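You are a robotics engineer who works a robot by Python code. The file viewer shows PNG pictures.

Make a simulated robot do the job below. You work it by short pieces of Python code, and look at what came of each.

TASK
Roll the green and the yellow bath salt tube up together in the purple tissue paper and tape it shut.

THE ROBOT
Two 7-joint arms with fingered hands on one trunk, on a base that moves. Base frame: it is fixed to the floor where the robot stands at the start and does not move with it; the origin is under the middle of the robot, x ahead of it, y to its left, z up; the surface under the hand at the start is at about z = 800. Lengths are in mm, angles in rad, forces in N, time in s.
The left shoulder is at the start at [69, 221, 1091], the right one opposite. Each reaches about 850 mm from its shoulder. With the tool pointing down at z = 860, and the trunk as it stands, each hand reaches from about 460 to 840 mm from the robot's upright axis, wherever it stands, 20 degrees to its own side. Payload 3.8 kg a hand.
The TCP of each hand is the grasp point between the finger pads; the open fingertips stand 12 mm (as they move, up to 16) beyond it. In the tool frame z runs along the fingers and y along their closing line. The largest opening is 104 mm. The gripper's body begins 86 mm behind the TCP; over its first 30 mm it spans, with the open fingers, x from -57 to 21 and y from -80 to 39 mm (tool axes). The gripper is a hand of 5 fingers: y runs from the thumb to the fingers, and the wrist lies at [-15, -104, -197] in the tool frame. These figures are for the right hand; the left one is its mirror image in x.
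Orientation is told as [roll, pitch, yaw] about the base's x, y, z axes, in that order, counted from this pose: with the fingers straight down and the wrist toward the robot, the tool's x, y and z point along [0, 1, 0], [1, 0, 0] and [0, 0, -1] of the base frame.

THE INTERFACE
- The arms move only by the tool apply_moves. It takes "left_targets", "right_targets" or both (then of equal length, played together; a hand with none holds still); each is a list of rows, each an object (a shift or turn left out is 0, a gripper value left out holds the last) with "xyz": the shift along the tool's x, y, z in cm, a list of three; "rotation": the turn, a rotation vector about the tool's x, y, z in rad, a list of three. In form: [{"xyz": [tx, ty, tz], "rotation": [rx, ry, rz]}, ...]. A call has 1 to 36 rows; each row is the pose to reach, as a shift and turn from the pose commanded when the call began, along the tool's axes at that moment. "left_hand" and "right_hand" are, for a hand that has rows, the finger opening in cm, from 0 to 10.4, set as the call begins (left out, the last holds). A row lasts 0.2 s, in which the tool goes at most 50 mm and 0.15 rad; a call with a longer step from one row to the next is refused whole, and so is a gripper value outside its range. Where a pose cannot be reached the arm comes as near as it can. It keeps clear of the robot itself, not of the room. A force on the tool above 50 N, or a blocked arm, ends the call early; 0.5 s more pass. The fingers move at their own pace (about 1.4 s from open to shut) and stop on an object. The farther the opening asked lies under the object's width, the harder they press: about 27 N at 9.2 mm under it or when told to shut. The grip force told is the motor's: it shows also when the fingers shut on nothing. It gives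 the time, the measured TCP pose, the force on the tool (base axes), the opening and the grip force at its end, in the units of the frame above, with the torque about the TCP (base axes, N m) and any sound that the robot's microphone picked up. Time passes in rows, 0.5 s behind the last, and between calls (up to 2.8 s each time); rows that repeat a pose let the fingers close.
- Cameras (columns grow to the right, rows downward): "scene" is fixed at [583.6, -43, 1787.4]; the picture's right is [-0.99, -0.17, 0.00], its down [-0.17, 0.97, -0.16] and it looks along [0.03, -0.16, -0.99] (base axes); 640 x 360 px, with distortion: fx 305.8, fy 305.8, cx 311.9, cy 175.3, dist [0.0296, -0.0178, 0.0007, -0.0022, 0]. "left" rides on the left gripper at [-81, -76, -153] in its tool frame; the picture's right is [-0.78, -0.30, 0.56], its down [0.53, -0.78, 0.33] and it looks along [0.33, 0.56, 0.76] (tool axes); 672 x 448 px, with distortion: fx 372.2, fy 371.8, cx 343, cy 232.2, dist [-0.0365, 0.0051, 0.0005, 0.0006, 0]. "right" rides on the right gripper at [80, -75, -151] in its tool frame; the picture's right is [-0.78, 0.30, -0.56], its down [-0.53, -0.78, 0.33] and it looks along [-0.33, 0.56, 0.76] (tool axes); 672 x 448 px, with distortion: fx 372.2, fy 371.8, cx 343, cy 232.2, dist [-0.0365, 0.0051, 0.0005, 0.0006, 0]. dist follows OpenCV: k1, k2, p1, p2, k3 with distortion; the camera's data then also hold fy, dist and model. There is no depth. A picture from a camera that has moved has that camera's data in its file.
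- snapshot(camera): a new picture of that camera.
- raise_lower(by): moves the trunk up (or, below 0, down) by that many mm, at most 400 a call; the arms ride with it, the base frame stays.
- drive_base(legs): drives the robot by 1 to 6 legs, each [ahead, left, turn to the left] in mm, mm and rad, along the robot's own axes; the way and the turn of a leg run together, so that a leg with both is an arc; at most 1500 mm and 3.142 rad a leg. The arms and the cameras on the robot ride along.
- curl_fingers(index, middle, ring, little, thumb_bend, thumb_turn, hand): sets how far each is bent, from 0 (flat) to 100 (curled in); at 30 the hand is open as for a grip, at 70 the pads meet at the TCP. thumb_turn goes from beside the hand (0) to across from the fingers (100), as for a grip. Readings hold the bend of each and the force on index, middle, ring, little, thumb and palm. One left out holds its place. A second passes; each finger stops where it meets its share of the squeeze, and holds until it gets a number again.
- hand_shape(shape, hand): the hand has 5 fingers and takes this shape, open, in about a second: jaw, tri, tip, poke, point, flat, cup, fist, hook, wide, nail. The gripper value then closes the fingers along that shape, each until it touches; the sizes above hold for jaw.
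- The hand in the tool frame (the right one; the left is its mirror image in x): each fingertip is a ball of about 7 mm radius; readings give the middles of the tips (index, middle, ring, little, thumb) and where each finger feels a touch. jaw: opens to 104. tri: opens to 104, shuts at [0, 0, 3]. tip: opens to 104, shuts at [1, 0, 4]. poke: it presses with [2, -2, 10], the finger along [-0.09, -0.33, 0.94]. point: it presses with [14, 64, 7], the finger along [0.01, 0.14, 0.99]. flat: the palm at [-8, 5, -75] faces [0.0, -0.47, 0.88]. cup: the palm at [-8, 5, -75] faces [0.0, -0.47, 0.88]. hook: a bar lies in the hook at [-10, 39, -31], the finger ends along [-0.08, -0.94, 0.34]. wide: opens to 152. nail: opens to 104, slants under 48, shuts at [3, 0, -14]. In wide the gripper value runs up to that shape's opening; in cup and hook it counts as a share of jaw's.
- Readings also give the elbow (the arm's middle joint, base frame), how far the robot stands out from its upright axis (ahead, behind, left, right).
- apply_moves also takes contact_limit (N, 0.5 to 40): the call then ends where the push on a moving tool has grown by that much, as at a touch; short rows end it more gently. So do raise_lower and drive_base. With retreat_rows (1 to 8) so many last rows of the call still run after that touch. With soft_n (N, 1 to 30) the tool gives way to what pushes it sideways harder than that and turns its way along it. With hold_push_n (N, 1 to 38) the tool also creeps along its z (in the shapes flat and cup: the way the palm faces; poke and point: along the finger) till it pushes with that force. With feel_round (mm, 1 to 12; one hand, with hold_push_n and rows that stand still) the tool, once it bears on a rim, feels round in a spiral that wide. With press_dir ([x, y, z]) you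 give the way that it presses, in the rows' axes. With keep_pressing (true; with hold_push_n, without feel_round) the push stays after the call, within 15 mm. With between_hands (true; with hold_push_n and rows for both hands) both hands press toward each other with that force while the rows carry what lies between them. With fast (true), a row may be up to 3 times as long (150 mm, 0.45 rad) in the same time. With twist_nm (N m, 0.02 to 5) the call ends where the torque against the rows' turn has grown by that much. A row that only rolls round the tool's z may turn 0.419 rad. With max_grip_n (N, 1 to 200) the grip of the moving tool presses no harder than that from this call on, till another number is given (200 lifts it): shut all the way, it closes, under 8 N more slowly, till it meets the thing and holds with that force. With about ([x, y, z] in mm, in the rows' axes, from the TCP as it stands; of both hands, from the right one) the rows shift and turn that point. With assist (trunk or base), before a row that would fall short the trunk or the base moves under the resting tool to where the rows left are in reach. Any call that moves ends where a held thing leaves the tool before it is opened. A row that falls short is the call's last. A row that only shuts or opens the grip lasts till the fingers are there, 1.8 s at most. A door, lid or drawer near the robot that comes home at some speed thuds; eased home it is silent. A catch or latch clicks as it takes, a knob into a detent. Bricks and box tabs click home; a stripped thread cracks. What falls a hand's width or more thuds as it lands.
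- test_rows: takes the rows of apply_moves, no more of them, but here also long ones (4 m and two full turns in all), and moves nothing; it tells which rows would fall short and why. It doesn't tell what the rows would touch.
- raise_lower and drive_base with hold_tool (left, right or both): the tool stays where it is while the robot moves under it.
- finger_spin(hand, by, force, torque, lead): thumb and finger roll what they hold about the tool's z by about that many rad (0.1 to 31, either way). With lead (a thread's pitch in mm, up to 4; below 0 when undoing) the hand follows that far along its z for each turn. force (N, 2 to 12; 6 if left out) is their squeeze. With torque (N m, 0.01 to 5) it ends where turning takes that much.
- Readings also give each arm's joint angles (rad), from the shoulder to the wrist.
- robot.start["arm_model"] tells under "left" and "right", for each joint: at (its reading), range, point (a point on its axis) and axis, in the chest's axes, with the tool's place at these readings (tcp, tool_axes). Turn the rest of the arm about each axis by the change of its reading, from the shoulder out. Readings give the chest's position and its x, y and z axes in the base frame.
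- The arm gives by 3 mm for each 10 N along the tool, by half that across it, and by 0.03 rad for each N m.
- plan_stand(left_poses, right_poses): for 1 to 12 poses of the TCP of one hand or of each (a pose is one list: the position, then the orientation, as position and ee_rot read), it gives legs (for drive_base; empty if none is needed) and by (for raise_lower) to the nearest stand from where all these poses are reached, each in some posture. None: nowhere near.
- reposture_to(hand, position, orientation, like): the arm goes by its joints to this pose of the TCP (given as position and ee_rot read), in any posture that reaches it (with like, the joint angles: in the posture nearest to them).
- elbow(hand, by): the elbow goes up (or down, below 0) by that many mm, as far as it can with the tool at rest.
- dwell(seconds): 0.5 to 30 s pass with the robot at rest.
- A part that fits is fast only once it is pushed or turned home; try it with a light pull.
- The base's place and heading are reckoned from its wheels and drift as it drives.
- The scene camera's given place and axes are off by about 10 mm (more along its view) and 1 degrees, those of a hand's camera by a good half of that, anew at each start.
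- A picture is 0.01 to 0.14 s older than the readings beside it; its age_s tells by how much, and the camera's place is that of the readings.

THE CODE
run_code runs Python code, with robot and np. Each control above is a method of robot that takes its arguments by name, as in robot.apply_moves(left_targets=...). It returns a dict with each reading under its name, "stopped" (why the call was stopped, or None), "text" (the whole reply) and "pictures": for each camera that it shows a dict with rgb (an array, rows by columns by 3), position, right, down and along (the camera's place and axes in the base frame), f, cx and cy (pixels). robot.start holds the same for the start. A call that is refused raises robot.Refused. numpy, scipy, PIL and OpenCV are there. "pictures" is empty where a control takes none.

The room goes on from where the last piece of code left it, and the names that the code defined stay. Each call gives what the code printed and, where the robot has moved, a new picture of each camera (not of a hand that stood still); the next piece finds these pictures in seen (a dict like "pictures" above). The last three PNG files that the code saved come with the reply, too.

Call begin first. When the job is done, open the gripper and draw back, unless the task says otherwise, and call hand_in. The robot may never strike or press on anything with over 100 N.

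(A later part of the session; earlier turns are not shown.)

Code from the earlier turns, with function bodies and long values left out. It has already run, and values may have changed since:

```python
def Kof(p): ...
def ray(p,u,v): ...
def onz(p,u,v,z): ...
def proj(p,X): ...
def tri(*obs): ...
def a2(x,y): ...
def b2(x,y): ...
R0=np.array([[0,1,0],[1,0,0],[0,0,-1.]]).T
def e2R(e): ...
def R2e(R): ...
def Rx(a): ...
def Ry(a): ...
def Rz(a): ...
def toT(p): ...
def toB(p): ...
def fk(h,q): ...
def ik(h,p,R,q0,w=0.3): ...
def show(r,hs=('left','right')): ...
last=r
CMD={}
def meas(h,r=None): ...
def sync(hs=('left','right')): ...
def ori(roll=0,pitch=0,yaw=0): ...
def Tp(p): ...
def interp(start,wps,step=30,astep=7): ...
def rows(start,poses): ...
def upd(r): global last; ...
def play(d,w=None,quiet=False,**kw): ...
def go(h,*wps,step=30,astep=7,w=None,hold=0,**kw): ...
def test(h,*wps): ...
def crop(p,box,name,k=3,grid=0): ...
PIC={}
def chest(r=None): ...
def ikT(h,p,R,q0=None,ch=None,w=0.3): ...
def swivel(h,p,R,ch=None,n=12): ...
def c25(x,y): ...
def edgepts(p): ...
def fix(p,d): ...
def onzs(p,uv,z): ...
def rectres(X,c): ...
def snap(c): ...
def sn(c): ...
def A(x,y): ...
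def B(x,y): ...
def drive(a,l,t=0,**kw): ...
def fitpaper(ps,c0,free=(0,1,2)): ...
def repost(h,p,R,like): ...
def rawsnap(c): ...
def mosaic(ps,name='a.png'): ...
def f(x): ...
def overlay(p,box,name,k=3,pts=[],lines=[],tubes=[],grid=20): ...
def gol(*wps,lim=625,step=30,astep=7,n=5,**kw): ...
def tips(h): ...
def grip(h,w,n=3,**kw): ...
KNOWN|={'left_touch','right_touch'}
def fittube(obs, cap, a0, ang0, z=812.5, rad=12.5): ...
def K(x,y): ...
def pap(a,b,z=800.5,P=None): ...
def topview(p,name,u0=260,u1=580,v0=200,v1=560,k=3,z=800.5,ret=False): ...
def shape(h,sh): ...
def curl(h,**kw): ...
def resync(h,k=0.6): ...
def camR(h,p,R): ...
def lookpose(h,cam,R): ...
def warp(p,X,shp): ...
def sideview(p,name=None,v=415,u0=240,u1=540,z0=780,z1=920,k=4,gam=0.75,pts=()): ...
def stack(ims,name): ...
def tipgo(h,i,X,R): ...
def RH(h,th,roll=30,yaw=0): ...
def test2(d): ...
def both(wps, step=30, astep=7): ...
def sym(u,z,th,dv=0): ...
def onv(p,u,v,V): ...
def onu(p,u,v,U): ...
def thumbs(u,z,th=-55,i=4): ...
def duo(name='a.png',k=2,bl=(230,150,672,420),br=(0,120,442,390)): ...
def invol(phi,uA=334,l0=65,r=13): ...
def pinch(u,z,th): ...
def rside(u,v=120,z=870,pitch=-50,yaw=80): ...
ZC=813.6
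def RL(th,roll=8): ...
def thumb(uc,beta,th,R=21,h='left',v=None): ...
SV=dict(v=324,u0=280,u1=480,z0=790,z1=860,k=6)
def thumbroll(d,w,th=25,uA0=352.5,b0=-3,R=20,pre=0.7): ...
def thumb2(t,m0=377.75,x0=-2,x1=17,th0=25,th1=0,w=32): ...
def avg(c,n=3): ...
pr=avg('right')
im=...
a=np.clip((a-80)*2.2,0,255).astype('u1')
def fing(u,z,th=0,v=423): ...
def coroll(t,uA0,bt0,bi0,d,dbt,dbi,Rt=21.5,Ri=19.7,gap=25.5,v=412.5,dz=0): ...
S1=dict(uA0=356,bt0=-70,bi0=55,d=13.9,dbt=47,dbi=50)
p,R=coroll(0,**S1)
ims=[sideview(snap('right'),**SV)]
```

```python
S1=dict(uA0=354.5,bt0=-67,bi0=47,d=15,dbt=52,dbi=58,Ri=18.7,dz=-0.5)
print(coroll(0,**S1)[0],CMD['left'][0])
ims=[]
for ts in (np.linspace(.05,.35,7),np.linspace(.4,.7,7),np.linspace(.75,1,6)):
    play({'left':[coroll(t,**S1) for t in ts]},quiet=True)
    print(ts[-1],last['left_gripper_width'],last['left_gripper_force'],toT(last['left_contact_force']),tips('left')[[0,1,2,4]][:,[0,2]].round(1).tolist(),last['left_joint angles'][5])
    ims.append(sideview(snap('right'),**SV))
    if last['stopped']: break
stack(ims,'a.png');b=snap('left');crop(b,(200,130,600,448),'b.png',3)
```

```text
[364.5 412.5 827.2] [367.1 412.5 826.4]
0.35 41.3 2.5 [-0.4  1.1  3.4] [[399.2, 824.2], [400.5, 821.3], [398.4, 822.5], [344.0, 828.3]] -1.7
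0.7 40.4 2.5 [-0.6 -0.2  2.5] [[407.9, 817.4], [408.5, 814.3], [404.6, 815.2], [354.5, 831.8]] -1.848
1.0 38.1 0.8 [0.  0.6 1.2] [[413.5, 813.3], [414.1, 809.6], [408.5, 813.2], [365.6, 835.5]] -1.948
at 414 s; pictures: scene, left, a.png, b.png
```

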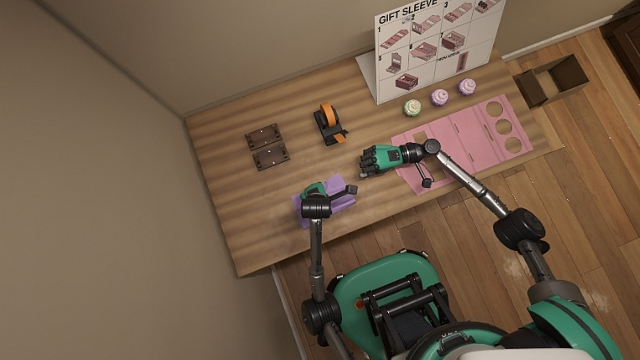

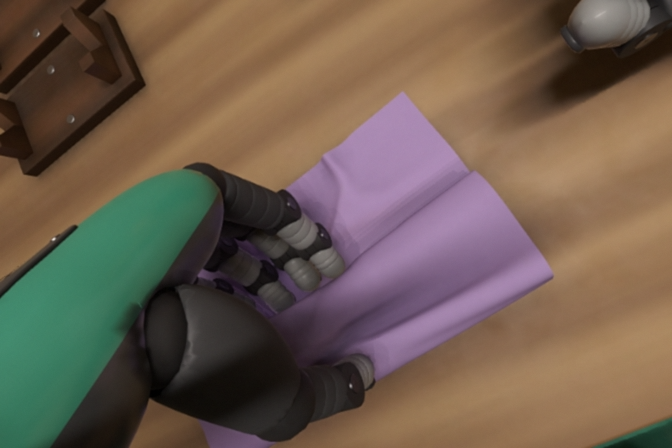

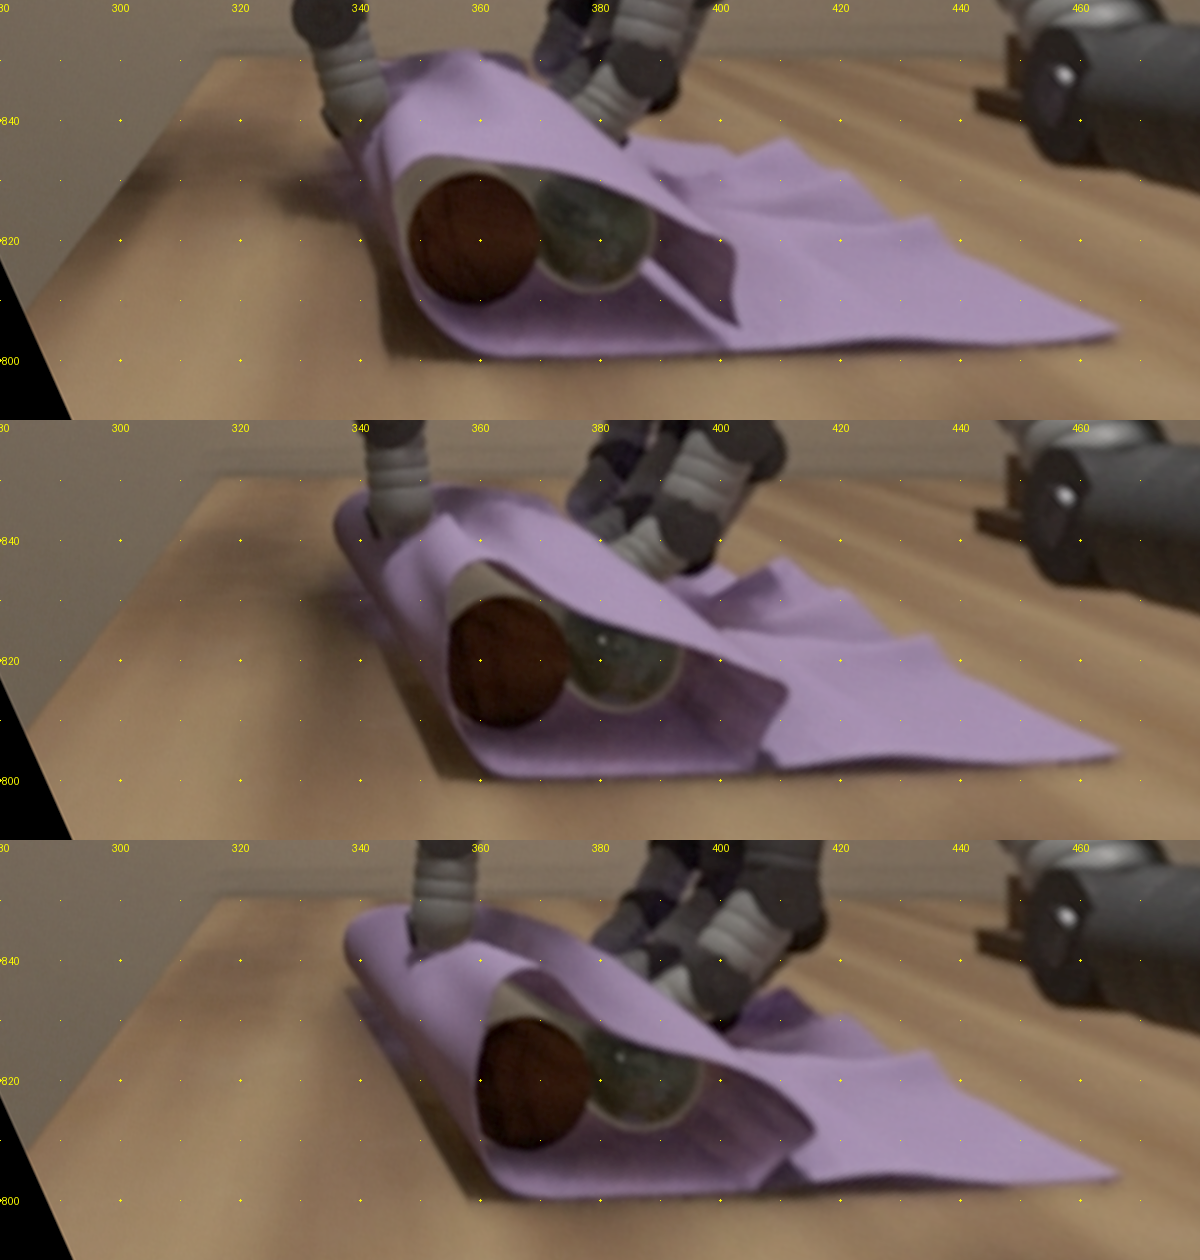

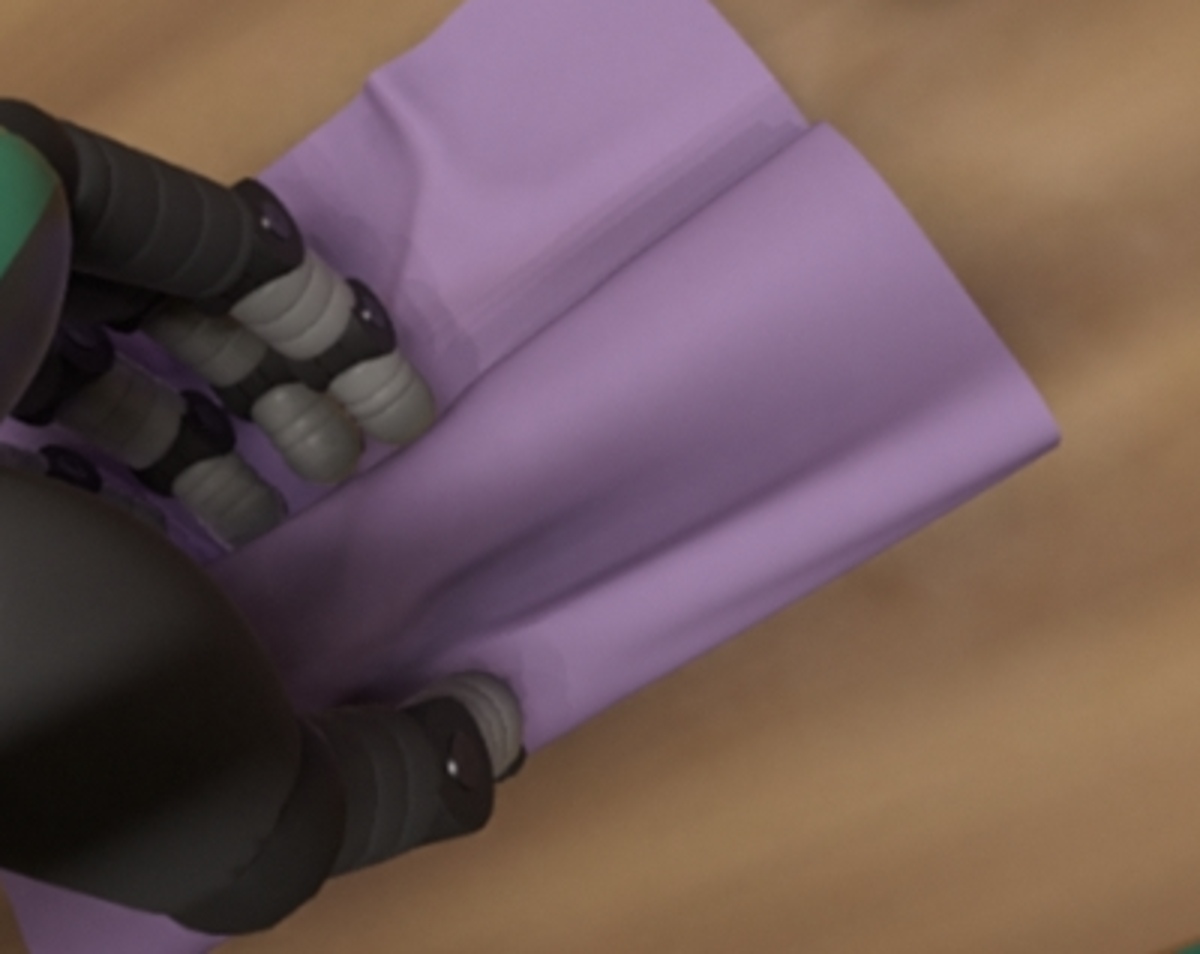

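```python
p,R=CMD['left']
play({'left':[(p-R[:,1]*4,R),(p-R[:,1]*8.5,R),(p-R[:,1]*8.5,R)]},{'left':56},quiet=True,max_grip_n=6);print(tips('left'),last['left_gripper_width'])
sync(['left']);p,R=CMD['left']
ims=[sideview(snap('right'),**SV)]
for x in (8,15):
    go('left',(p+[-x,0,0],R),step=1.5,quiet=True);ims.append(sideview(snap('right'),**SV));print(toT(last['left_contact_force']),tips('left')[[0,1,2,4]][:,[0,2]].round(1).tolist())
stack(ims,'a.png');b=snap('left');crop(b,(200,130,600,448),'b.png',3)
```

```text
[[412.9 406.1 808.9]
 [413.3 423.7 807.6]
 [412.7 440.6 808.3]
 [419.5 457.1 816.8]
 [349.6 412.3 840.4]] 54.9
[-0.1 -0.3  0.3] [[405.1, 809.0], [405.1, 808.0], [404.5, 808.7], [341.4, 840.8]]
[ 0.2 -0.3  1.3] [[398.2, 810.1], [398.1, 809.0], [397.5, 809.8], [334.4, 841.7]]
at 418 s; pictures: scene, left, a.png, b.png
```

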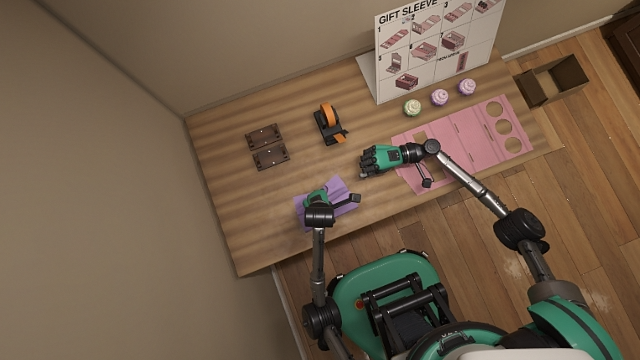

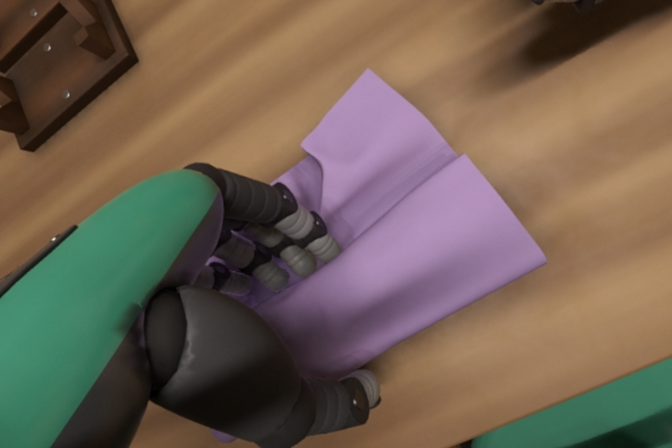

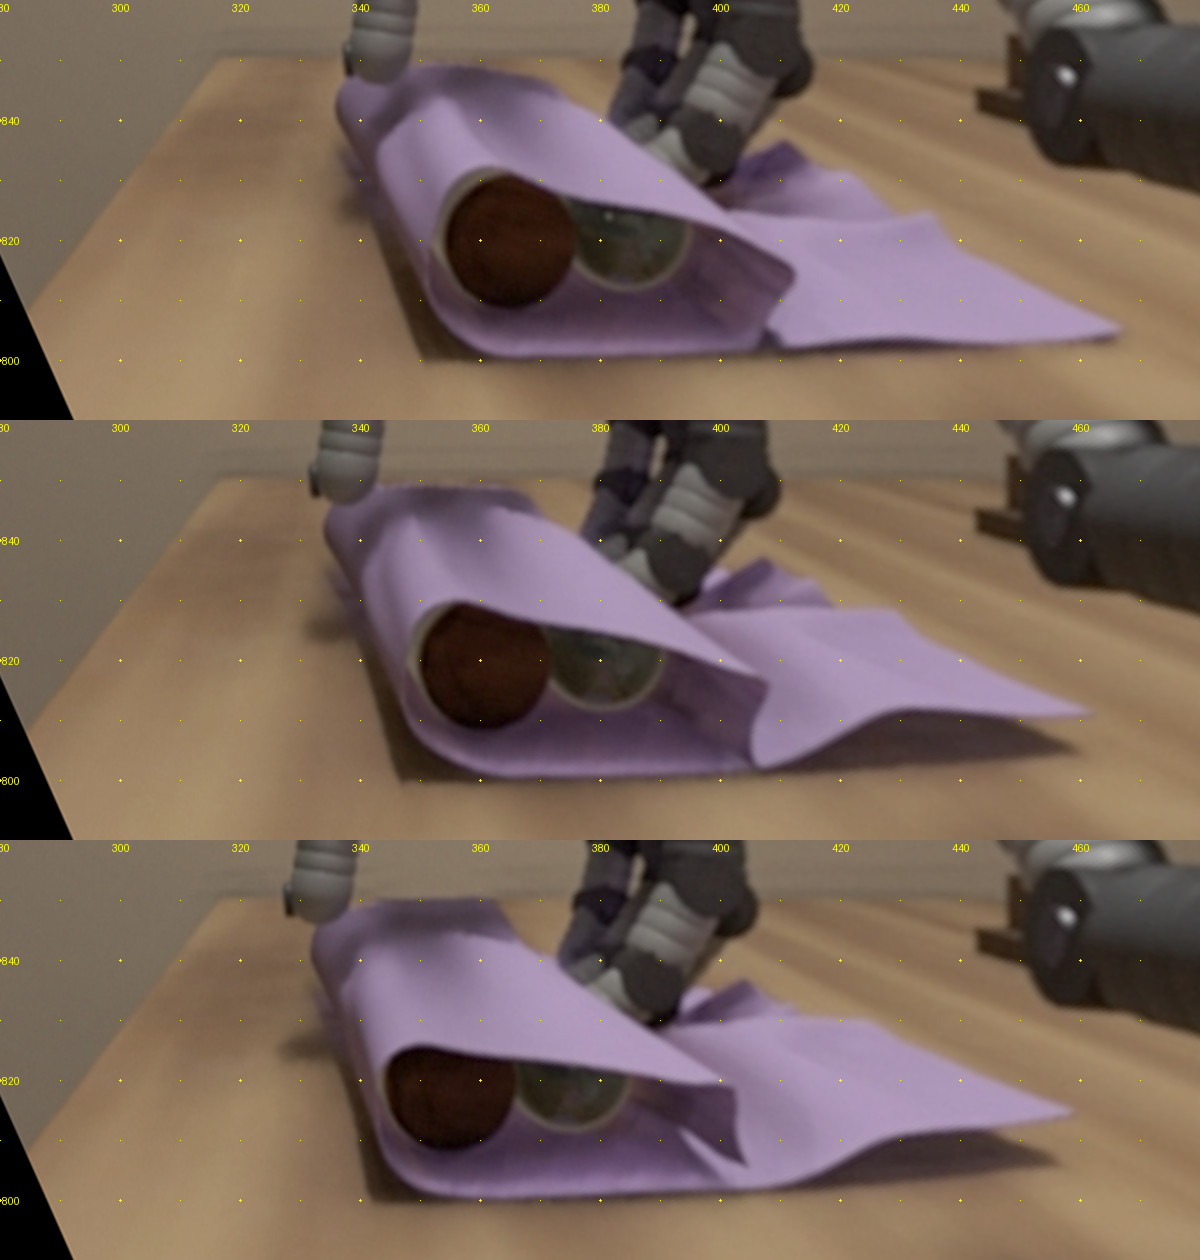

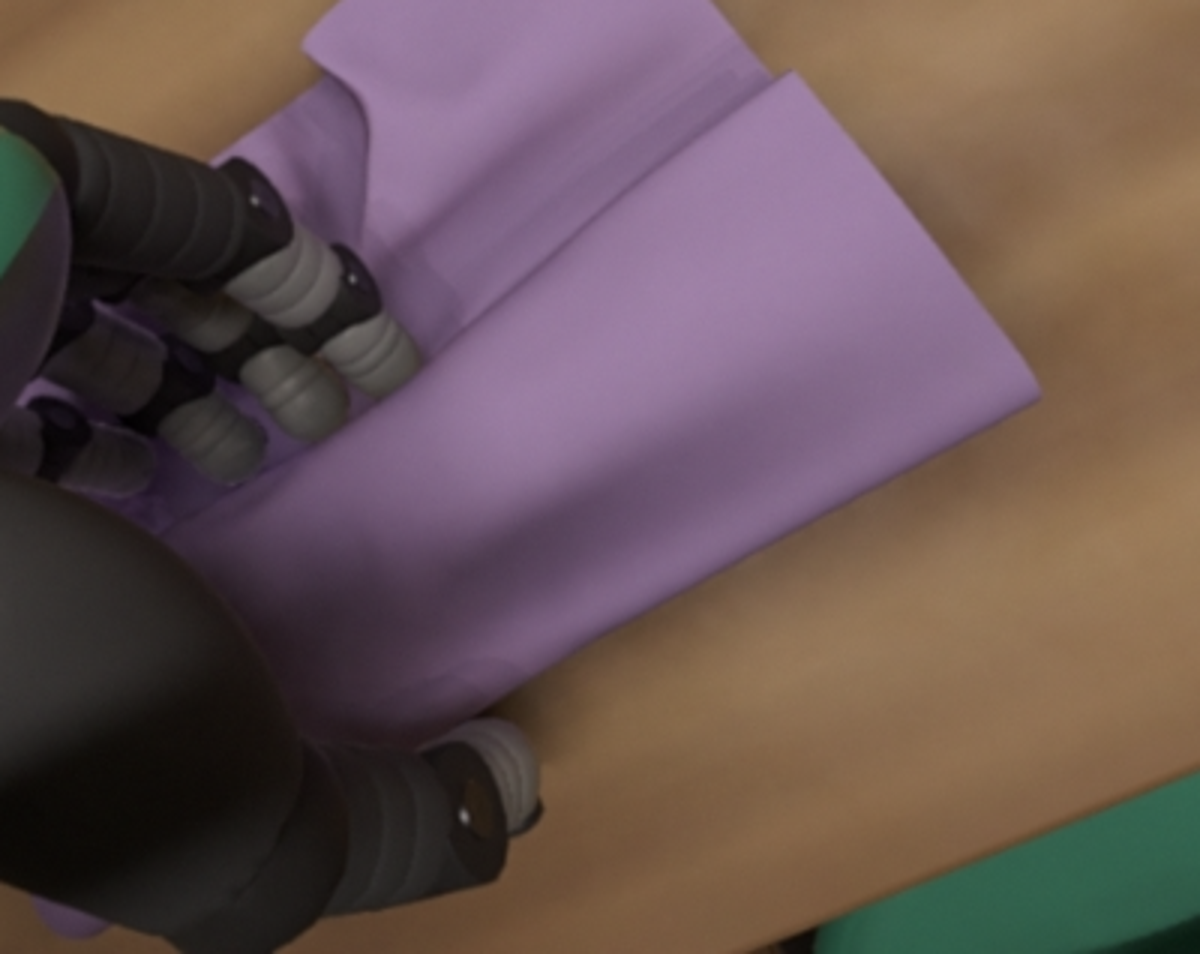

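```python
p,R=CMD['left']
go('left',(p+[1,0,3],R),(p+[5,0,8],R),(p+[8,0,40],R),step=3);resync('left')
ims=[sideview(snap('right'),**SV)]
gol(([400,500,915],ori(0,5,-25)))
pl=snap('left');PIC['f1']=pl
ims.append(topview(pl,None,u0=320,u1=490,v0=300,v1=540,k=5,z=801,ret=True));stack(ims,'a.png')
gol(([400,560,880],ori(0,-30,-80)))
pl=snap('left');PIC['f2']=pl;print(pl['position'])
```

```text
t 421.7 stopped: None | base [148.4, 270.4, -1.043] chest [165.1, 247.2, 1098.6]
  left T [375.6 413.7 867.6] rpy [-7.7 25.4 -0.1] F [-0.4 -0.   0.1] w 56.3 gf 0.0 ff [0.0, 0.1, 0.0, 0.0, 0.0, 0.0] elb [121.9 629.1 945.1] q [1.082, 0.574, -0.639, 1.709, 0.939, -1.841, 0.766]
elbow tucked [122.  586.9 910.8]
t 423.9 stopped: None | base [148.4, 270.4, -1.043] chest [163.5, 248.9, 1100.0]
  left T [399.6 499.4 916.7] rpy [ -0.1   4.8 -25. ] F [0.8 0.7 0.7] w 56.3 gf 0.1 ff [0.1, 0.0, 0.0, 0.0, 0.0, 0.0] elb [ 81.8 673.4 939.2] q [0.915, 0.726, -0.328, 1.859, 0.96, -1.649, 0.101]
elbow tucked [ 97.6 608.6 895.6]
TXT ['the left wrist leant on something, up to 14 N', 'stops so far: 1', 'stopped in row 5 (left hand): the arm was blocked; the commanded pose is now the measured one']
t 428.0 stopped: stopped in row 5 (left hand): the arm was blocked; the commanded pose is now the measured one | base [148.4, 270.4, -1.043] chest [162.2, 246.7, 1099.0]
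  left T [399.8 552.8 883.3] rpy [ -1.4 -27.3 -75.3] F [-1.2 -0.3 -0.2] w 56.7 gf 0.1 ff [0.0, 0.0, 0.1, 0.1, 0.1, 0.0] elb [ 74.6 637.3 901.2] q [0.796, 0.534, 0.159, 1.311, 1.546, -1.787, -1.178]
[290.8 656.6 982.6]
at 428 s; pictures: scene, left, a.png
```

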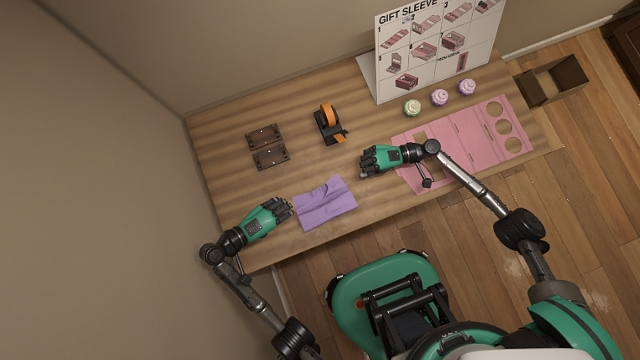

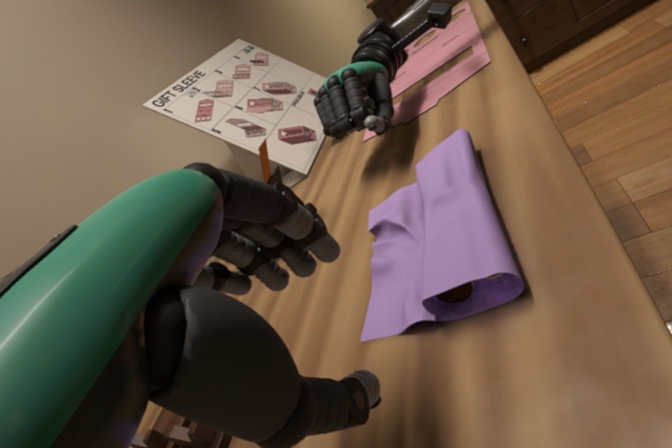

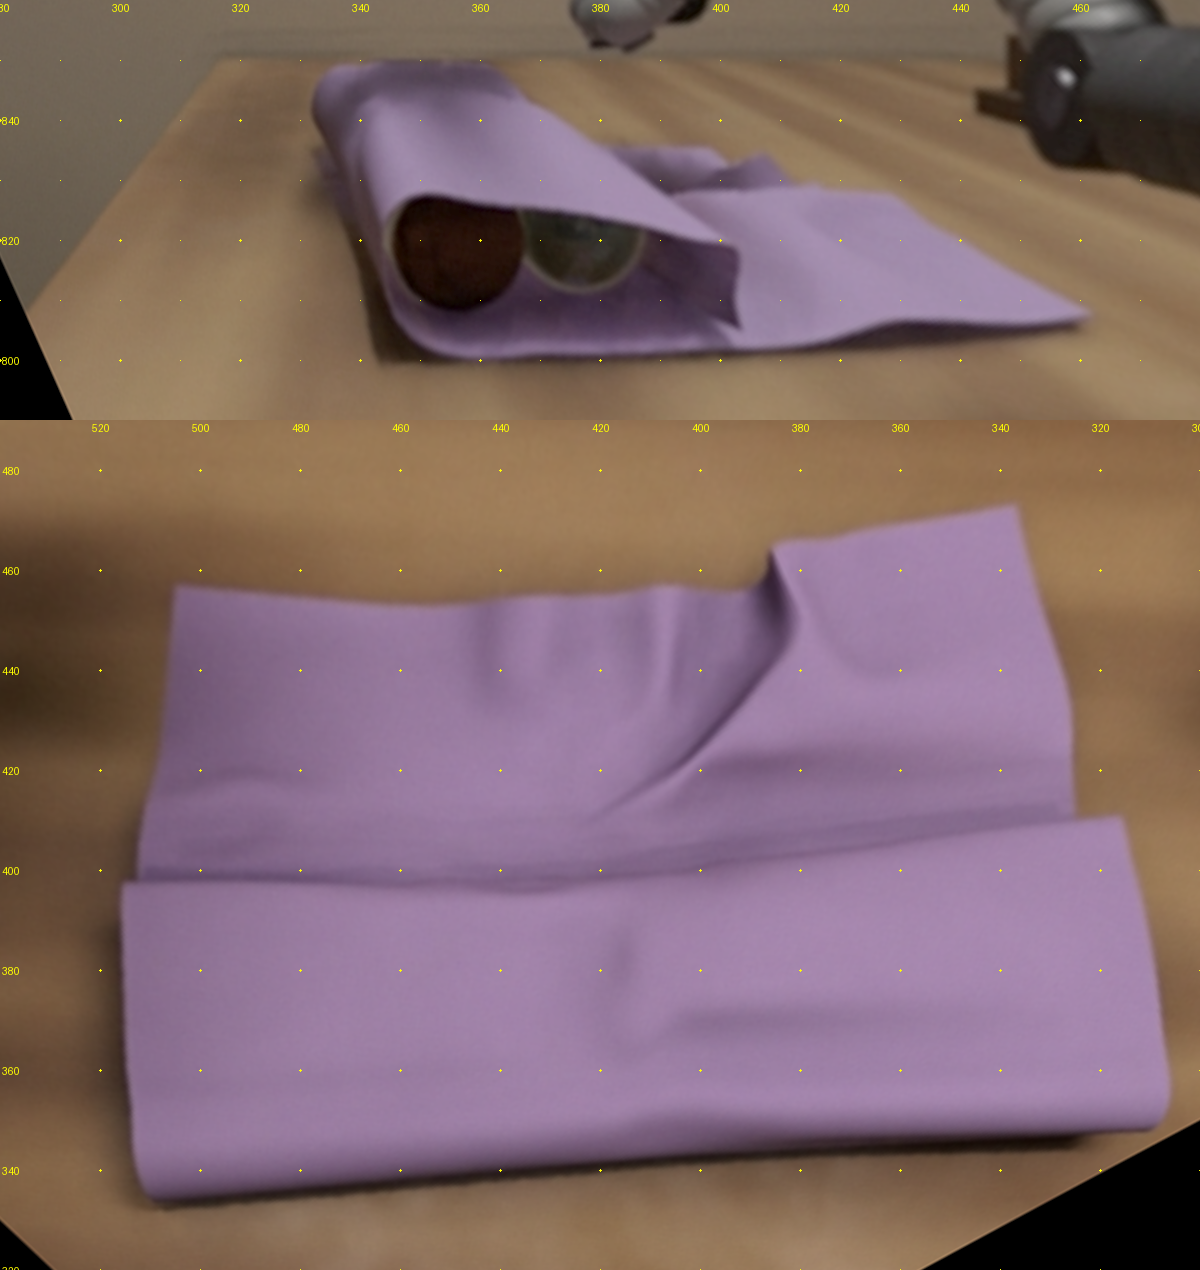

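```python
sync(['left']);p,R=CMD['left']
q,e,pts=ikT('left',p,R);print(pts[3:],last['stands out'])
go('left',(p+[0,-60,20],R),step=15);resync('left')
_play=play
def play(d,w=None,quiet=False,**kw):
    for h in d:
        for p,R in d[h]:
            m=np.array([1 if h=='right' else -1,1,1])
            wr=p+R@(np.array([-15,-104,-197])*m);cam=camR(h,p,R)
            assert wr[1]<640 and cam[1]<690,('wall',h,wr,cam)
            assert min(wr[2],cam[2]+25)>855 or max(wr[0],cam[0])<200,('table',h,wr,cam)
    return _play(d,w,quiet,**kw)
print(last['stands out'])
stack([sideview(PIC['f2'],v=513,u0=300,u1=480,z0=790,z1=850,k=6)],'a.png')
```

```text
[[  77.4  638.3  900.5]
 [ 177.2  678.5  918.5]
 [ 372.5  735.1 1010.1]
 [ 384.   686.9  986.4]] [663.0, 360.0, 526.0, 402.0]
TXT ['stops so far: 1']
t 429.4 stopped: None | base [148.4, 270.4, -1.043] chest [162.7, 246.8, 1099.0]
  left T [399.1 492.4 902.8] rpy [ -1.5 -27.2 -75.4] F [-0.1  1.1  0.5] w 56.6 gf 0.1 ff [0.0, 0.1, 0.1, 0.0, 0.0, 0.0] elb [ 79.2 620.8 885.4] q [0.778, 0.463, 0.11, 1.475, 1.513, -1.724, -1.033]
[663.0, 360.0, 463.0, 402.0]
at 429 s; pictures: scene, left, a.png
```

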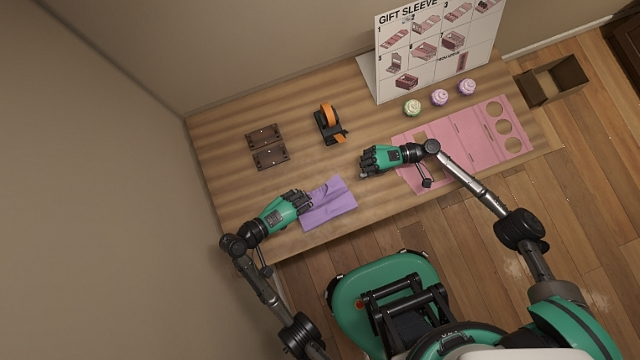

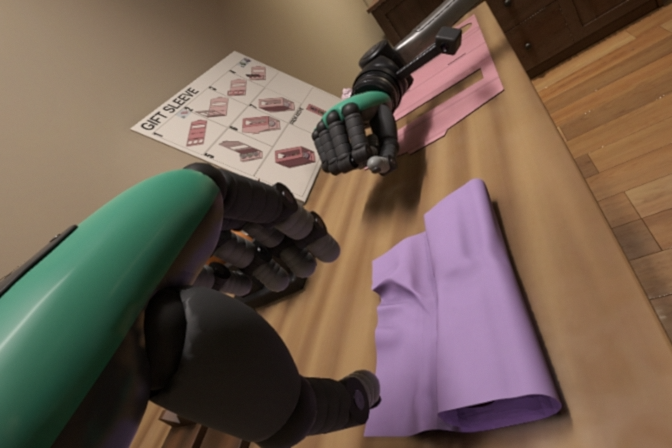

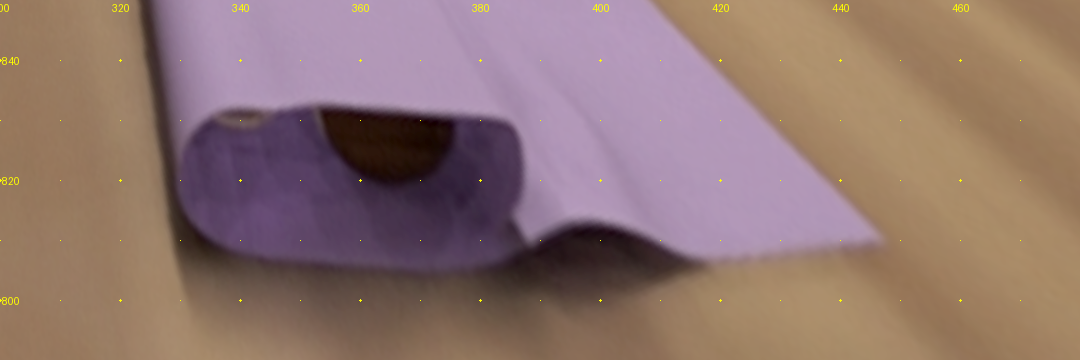

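```python
KNOWN|={'stops so far'}
def RY(yaw,th=0,roll=8,h='left'): return Rz(yaw)@Ry(th)@Rx(-roll if h=='left' else roll)@R0
gol(([385,450,890],ori(0,-10,-35)),([368,413,860],RY(3.7)))
grip('left',66,n=2,quiet=True);resync('left')
go('left',([368.5,413,817.5],None),step=5,contact_limit=2.5);print(tips('left'))
grip('left',38,n=7,max_grip_n=5);print(tips('left'),last['left_fingertips'])
ims=[sideview(snap('right'),**SV)]
p,R=CMD['left'];go('left',(p+[0,0,4],None),step=1.5,hold=3);print(last['left_mean force'])
ims.append(sideview(snap('right'),**SV));stack(ims,'a.png')
```

```text
Traceback (most recent call last):
  File "code84", line 4, in <module>
    gol(([385,450,890],ori(0,-10,-35)),([368,413,860],RY(3.7)))
    ~~~^^^^^^^^^^^^^^^^^^^^^^^^^^^^^^^^^^^^^^^^^^^^^^^^^^^^^^^^
  File "code23", line 23, in gol
    r=play({'left':ps[i:i+n]},quiet=True,**kw)
  File "code83", line 11, in play
    assert wr[1]<640 and cam[1]<690,('wall',h,wr,cam)
           ^^^^^^^^^^^^^^^^^^^^^^^^
AssertionError: ('wall', 'left', array([ 355.4,  659.6, 1035.8]), array([ 280.7,  584.1, 1009.3]))
at 429 s; pictures: none, as the robot has not moved
```

```python
import inspect
r=_play({'left':interp(CMD['left'],[([390,440,905],ori(0,-15,-50))])})
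print(toT(np.array(last['left_elbow'])))
p=avg('scene'); topview(p,'t_scene.png')
q=sn('right'); 
from PIL import Image
Image.fromarray(q['rgb']).save('r.png')
```

```text
t 431.0 stopped: None | base [148.4, 270.4, -1.043] chest [164.1, 247.3, 1099.0]
  left T [391.9 441.2 906. ] rpy [  0.1 -15.3 -50.1] F [-0.1  1.  -1.3] w 56.6 gf 0.0 ff [0.0, 0.0, 0.0, 0.0, 0.0, 0.0] elb [ 49.3 612.9 866.6] q [0.635, 0.456, -0.014, 1.941, 1.068, -1.513, -0.449]
[ 49.3 612.9 866.6]
at 431 s; pictures: scene, left, t_scene.png, r.png
```

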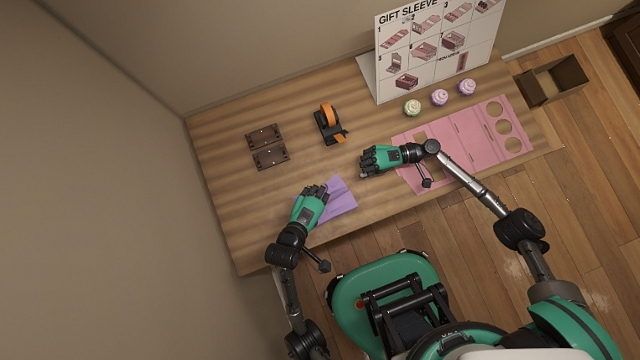

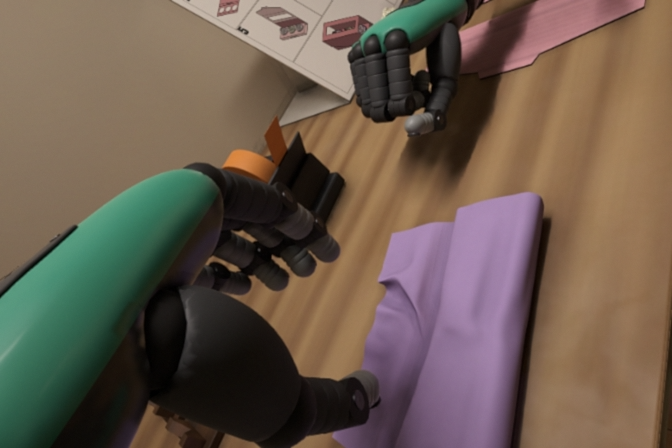

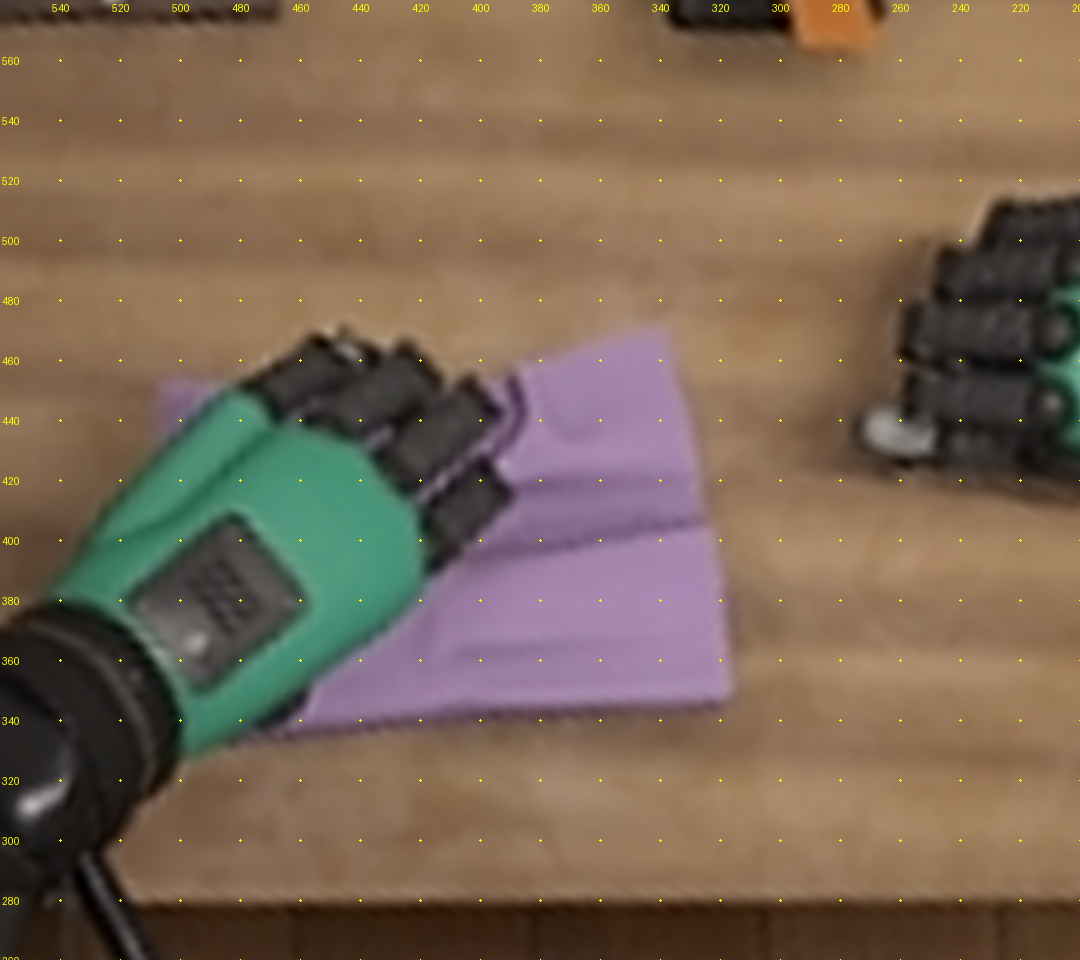

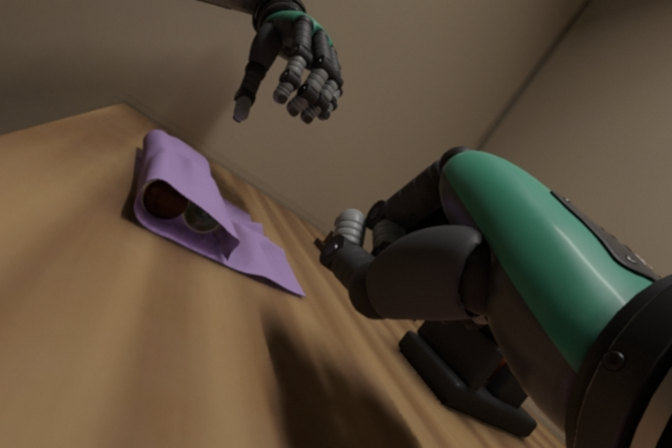

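```python
p=avg('left'); topview(p,'t_left.png',u0=300,u1=500,v0=290,v1=530,k=4,z=802)
q=avg('right'); sideview(q,'s.png',v=330,u0=320,u1=500,z0=785,z1=850,k=6)
print(p['position'],q['position'])
print(np.round(RY(0),2)); print(np.round(ori(0,-28,0),2))
```

```text
[ 263.4  467.1 1026.3] [333.6 115.9 877.3]
[[ 0.   1.   0. ]
 [ 1.   0.  -0.1]
 [-0.1  0.  -1. ]]
[[ 0.   0.9  0.5]
 [ 1.   0.   0. ]
 [ 0.   0.5 -0.9]]
at 431 s; pictures: t_left.png, s.png
```

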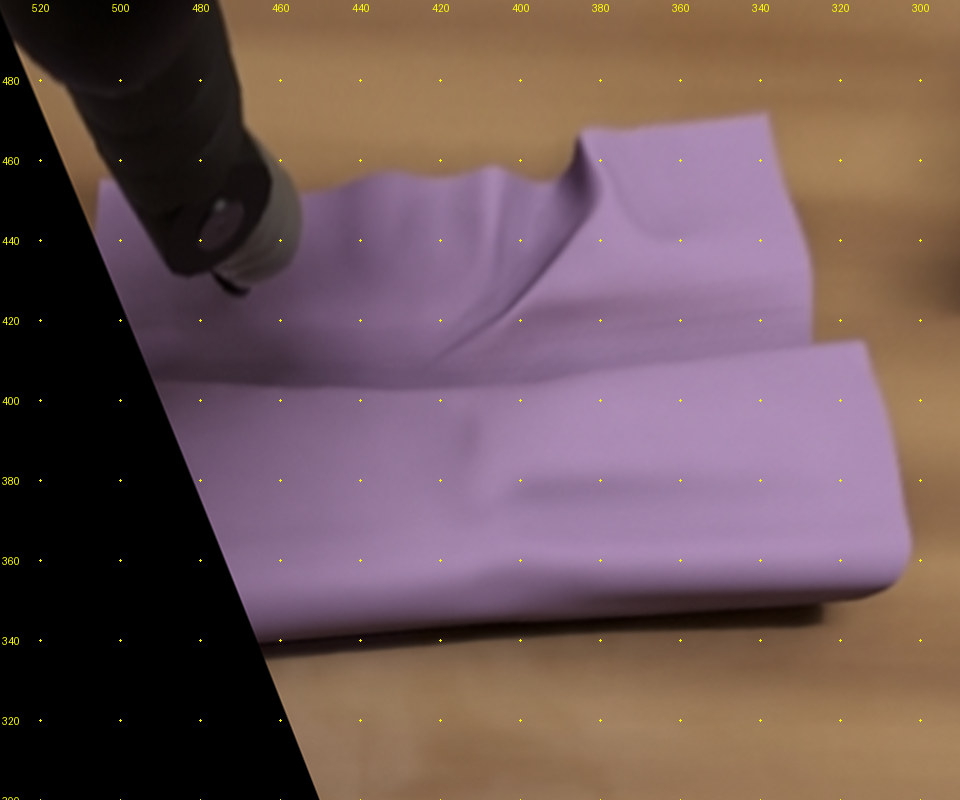

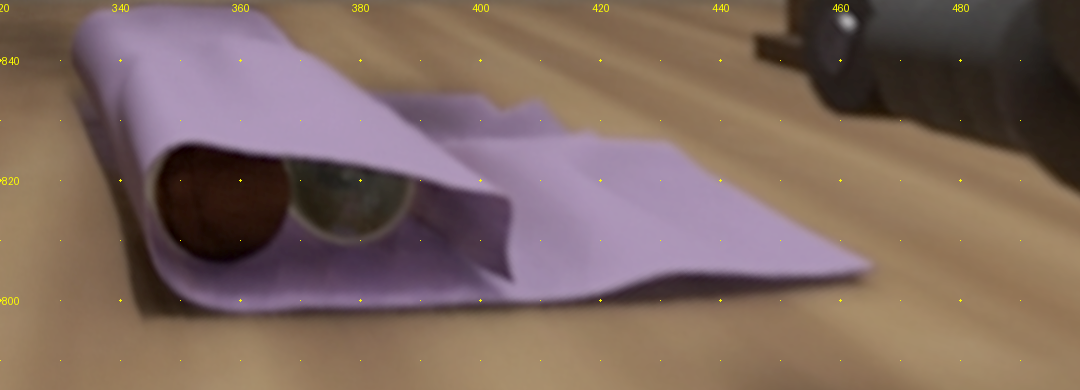

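```python
gol(([350,500,965],ori(0,-15,-35)))
go('right',([450,280,900],ori(0,-35,75)))
shape('right','tip')
R=ori(0,-1.7,78)
print(test('right',([445,388,880],R),([445,388,812],R)))
go('right',([445,388,880],R),w=56)
print(tips('right'))
p=sn('left'); Image.fromarray(p['rgb']).save('l.png')
```

```text
elbow tucked [ 62.5 558.9 847.9]
t 433.2 stopped: None | base [148.4, 270.5, -1.043] chest [163.9, 247.5, 1099.1]
  left T [350.  501.8 964.4] rpy [  0.2 -15.3 -34.7] F [ 0.5  0.1 -0.1] w 56.6 gf 0.0 ff [0.1, 0.0, 0.0, 0.0, 0.0, 0.0] elb [ 46.4 603.5 855.6] q [0.614, 0.384, 0.23, 2.178, 0.918, -1.761, -0.255]
t 434.2 stopped: None | base [148.4, 270.5, -1.043] chest [163.8, 247.9, 1098.7]
  right T [449.1 279.1 898.6] rpy [ -0.1 -34.8  75. ] F [-0.2  1.   0. ] w 95.9 gf 0.2 ff [0.0, 0.1, 0.0, 0.0, 0.1, 0.0] elb [139.8 -98.6 981.9] q [1.297, 0.599, -1.103, 1.398, 2.122, -0.752, -1.045]
right tip [33.0, 93.0, 97.0, 97.0, 34.0, 98.0] [[1.1, 54.8, 4.4], [-8.7, -4.6, -48.4], [-24.9, -9.3, -57.9], [-36.3, -9.5, -62.8], [1.0, -57.1, 1.6]]
every row is in reach
right fingertips at the last pose, as now bent (base frame): [[615.0, -163.0, 811.0], [559.0, -192.0, 859.0], [560.0, -209.0, 870.0], [563.0, -220.0, 875.0], [505.0, -201.0, 808.0]]
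{'stopped': None, 'text': 'every row is in reach\nright fingertips at the last pose, as now bent (base frame): [[615.0, -163.0, 811.0], [559.0, -192.0, 859.0], [560.0, -209.0, 870.0], [563.0, -220.0, 875.0], [505.0, -201.0, 808.0]]', 'every row is in reach': '', 'right fingertips at the last pose, as now bent (base frame)': [[615.0, -163.0, 811.0], [559.0, -192.0, 859.0], [560.0, -209.0, 870.0], [563.0, -220.0, 875.0], [505.0, -201.0, 808.0]], 'pictures': {}}
t 436.9 stopped: None | base [148.4, 270.4, -1.043] chest [162.7, 247.2, 1098.8]
  right T [444.2 386.9 879.8] rpy [-0.1 -1.4 78. ] F [ 0.5 -1.3  0.6] w 54.3 gf 0.1 ff [0.0, 0.0, 0.0, 0.0, 0.1, 0.1] elb [ 201.2   48.9 1070.2] q [1.686, 0.082, -1.457, 0.96, 1.791, -1.026, -0.599]
[[451.5 420.4 876.8]
 [451.4 379.4 928.1]
 [466.6 373.5 935.9]
 [477.3 369.9 941.4]
 [437.8 352.7 875.7]]
at 437 s; pictures: scene, right, left, l.png
```

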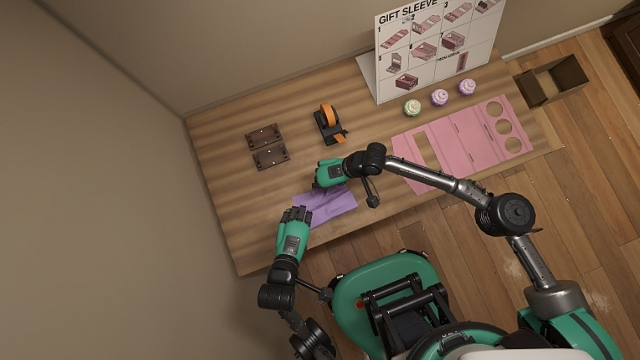

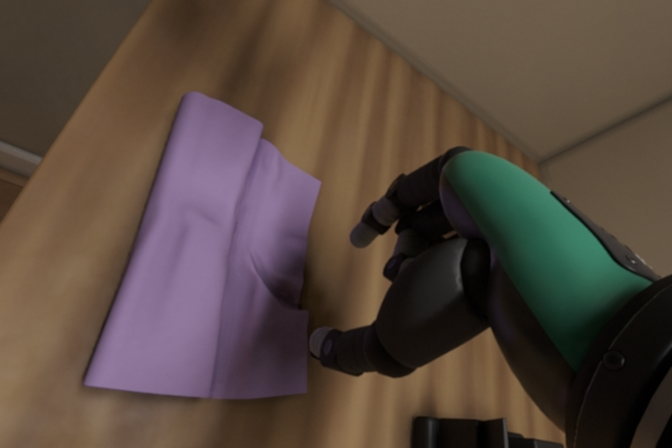

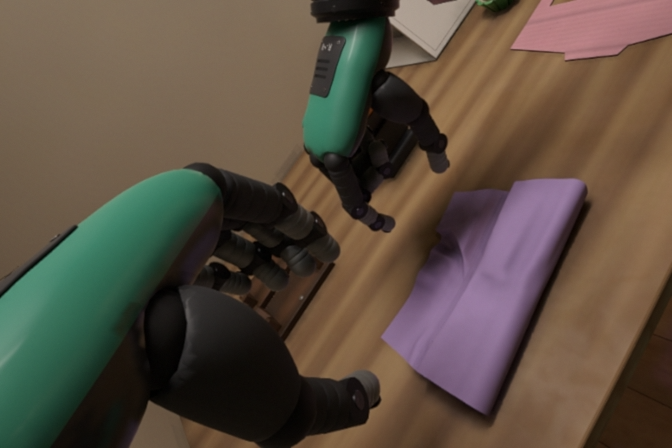

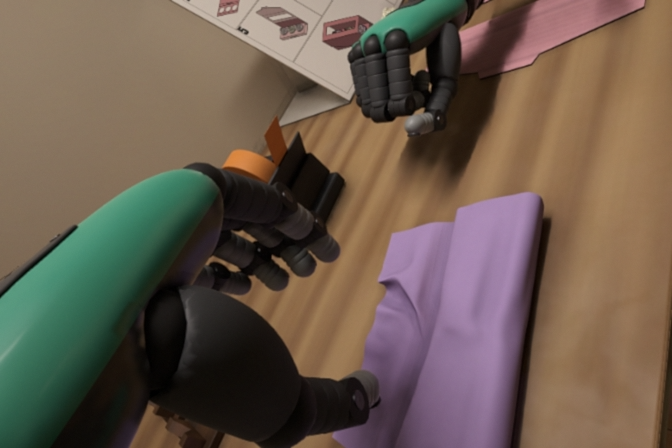

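```python
R=ori(0,-2.2,90)
go('right',([445,392,828],R))
print(tips('right'))
go('right',([445,392,809],R),step=2,contact_limit=2.5)
print(tips('right'), last['right_ft_torque'])
```

```text
t 437.8 stopped: None | base [148.4, 270.4, -1.043] chest [163.1, 247.6, 1098.9]
  right T [443.8 392.  829.2] rpy [-0.1 -2.1 89.9] F [0.5 0.3 0.8] w 56.3 gf 0.1 ff [0.1, 0.0, 0.0, 0.0, 0.0, 0.0] elb [ 194.3   84.6 1039.9] q [1.581, -0.044, -1.391, 0.703, 1.854, -1.114, -0.99]
[[444.2 427.8 826.5]
 [452.1 386.4 875.8]
 [468.7 382.8 884.1]
 [479.7 381.5 890.7]
 [443.6 356.3 825.5]]
TXT ["stopped in row 10 (right hand): the force on the tool changed by as much as was asked; the commanded pose now lies on the row's line, as far along as the tool got"]
t 440.3 stopped: stopped in row 10 (right hand): the force on the tool changed by as much as was asked; the commanded pose now lies on the row's line, as far along as the tool got | base [148.4, 270.4, -1.043] chest [163.2, 247.5, 1098.8]
  right T [445.5 392.  813.3] rpy [-0.1 -1.9 89.8] F [0.2 0.3 0.7] w 55.5 gf 0.1 ff [0.0, 0.1, 0.0, 0.0, 0.1, 0.1] elb [ 192.5   90.1 1032.9] q [1.557, -0.061, -1.386, 0.67, 1.843, -1.103, -1.016]
[[446.  427.8 810.5]
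 [453.8 386.6 860. ]
 [470.4 382.9 868.3]
 [481.4 381.7 874.9]
 [445.3 356.3 809.7]] [0.0, 0.01, 0.03]
at 440 s; pictures: scene, right
```

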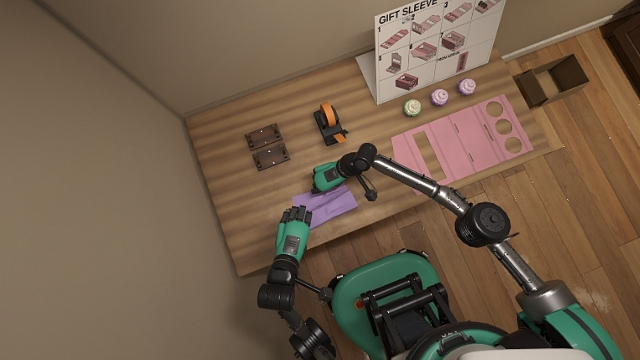

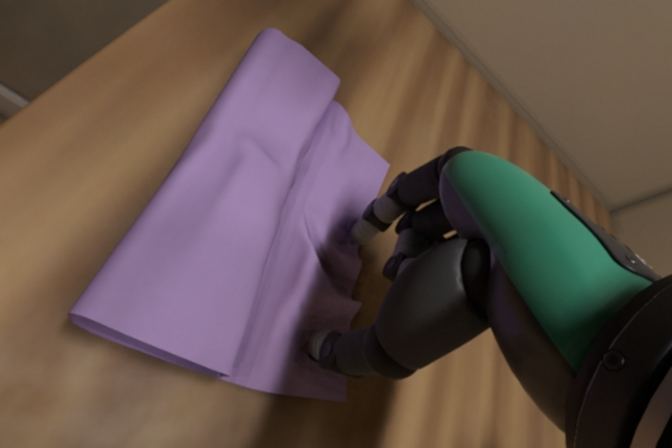

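```python
p0,R=CMD['right']
print(p0)
go('right',([445.5,392,811.8],ori(0,-1.7,90)),hold=3)
print(last['right_mean force'],last['right_ft_torque'],tips('right')[[0,4]])
ims=[snap('right')]
for w in (61,66):
    go('right',([445.5,392-(w-56)/2,811.8],ori(0,-1.7,90)),w=w,hold=2)
    print(last['right_mean force'],last['right_ft_torque'],tips('right')[[0,4]])
topview(snap('right'),'t.png',u0=320,u1=500,v0=290,v1=530,k=4,z=802)
topview(snap('left'),'t2.png',u0=320,u1=500,v0=290,v1=530,k=4,z=802)
```

```text
[445.5 392.  813.3]
t 441.1 stopped: None | base [148.4, 270.4, -1.043] chest [162.9, 249.3, 1099.7]
  right T [445.6 392.1 813.3] rpy [-0.1 -1.9 89.8] F [-0.2  1.3  2.7] w 56.5 gf 0.1 ff [0.1, 0.0, 0.1, 0.0, 0.0, 0.0] elb [ 192.5   90.1 1032.9] q [1.557, -0.065, -1.386, 0.665, 1.841, -1.103, -1.018]
[-0.11, 0.29, 3.53] [-0.07, 0.13, 0.0] [[446.  427.9 810.5]
 [445.4 356.4 809.7]]
t 442.0 stopped: None | base [148.4, 270.4, -1.043] chest [163.0, 249.3, 1099.6]
  right T [444.4 388.  813.5] rpy [-0.2 -1.9 89.8] F [-0.7  0.6  4. ] w 61.6 gf 0.0 ff [0.0, 0.0, 0.0, 0.0, 0.0, 0.0] elb [ 193.3   85.8 1034.1] q [1.555, -0.051, -1.386, 0.682, 1.84, -1.103, -1.012]
[0.7, 0.34, 2.66] [-0.06, 0.08, 0.01] [[444.6 426.3 811.1]
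 [444.7 350.3 810.1]]
t 443.1 stopped: None | base [148.4, 270.4, -1.043] chest [163.1, 249.1, 1099.6]
  right T [444.6 386.3 814.4] rpy [-0.2 -1.9 89.8] F [-1.3  0.7  1.6] w 64.8 gf 0.2 ff [0.0, 0.0, 0.0, 0.0, 0.0, 0.0] elb [ 189.7   85.  1031.6] q [1.552, -0.038, -1.384, 0.695, 1.838, -1.103, -1.011]
[1.03, 0.76, 2.79] [-0.06, 0.07, -0.04] [[444.8 426.5 810.9]
 [444.5 344.3 811.6]]
at 443 s; pictures: scene, right, t.png, t2.png
```

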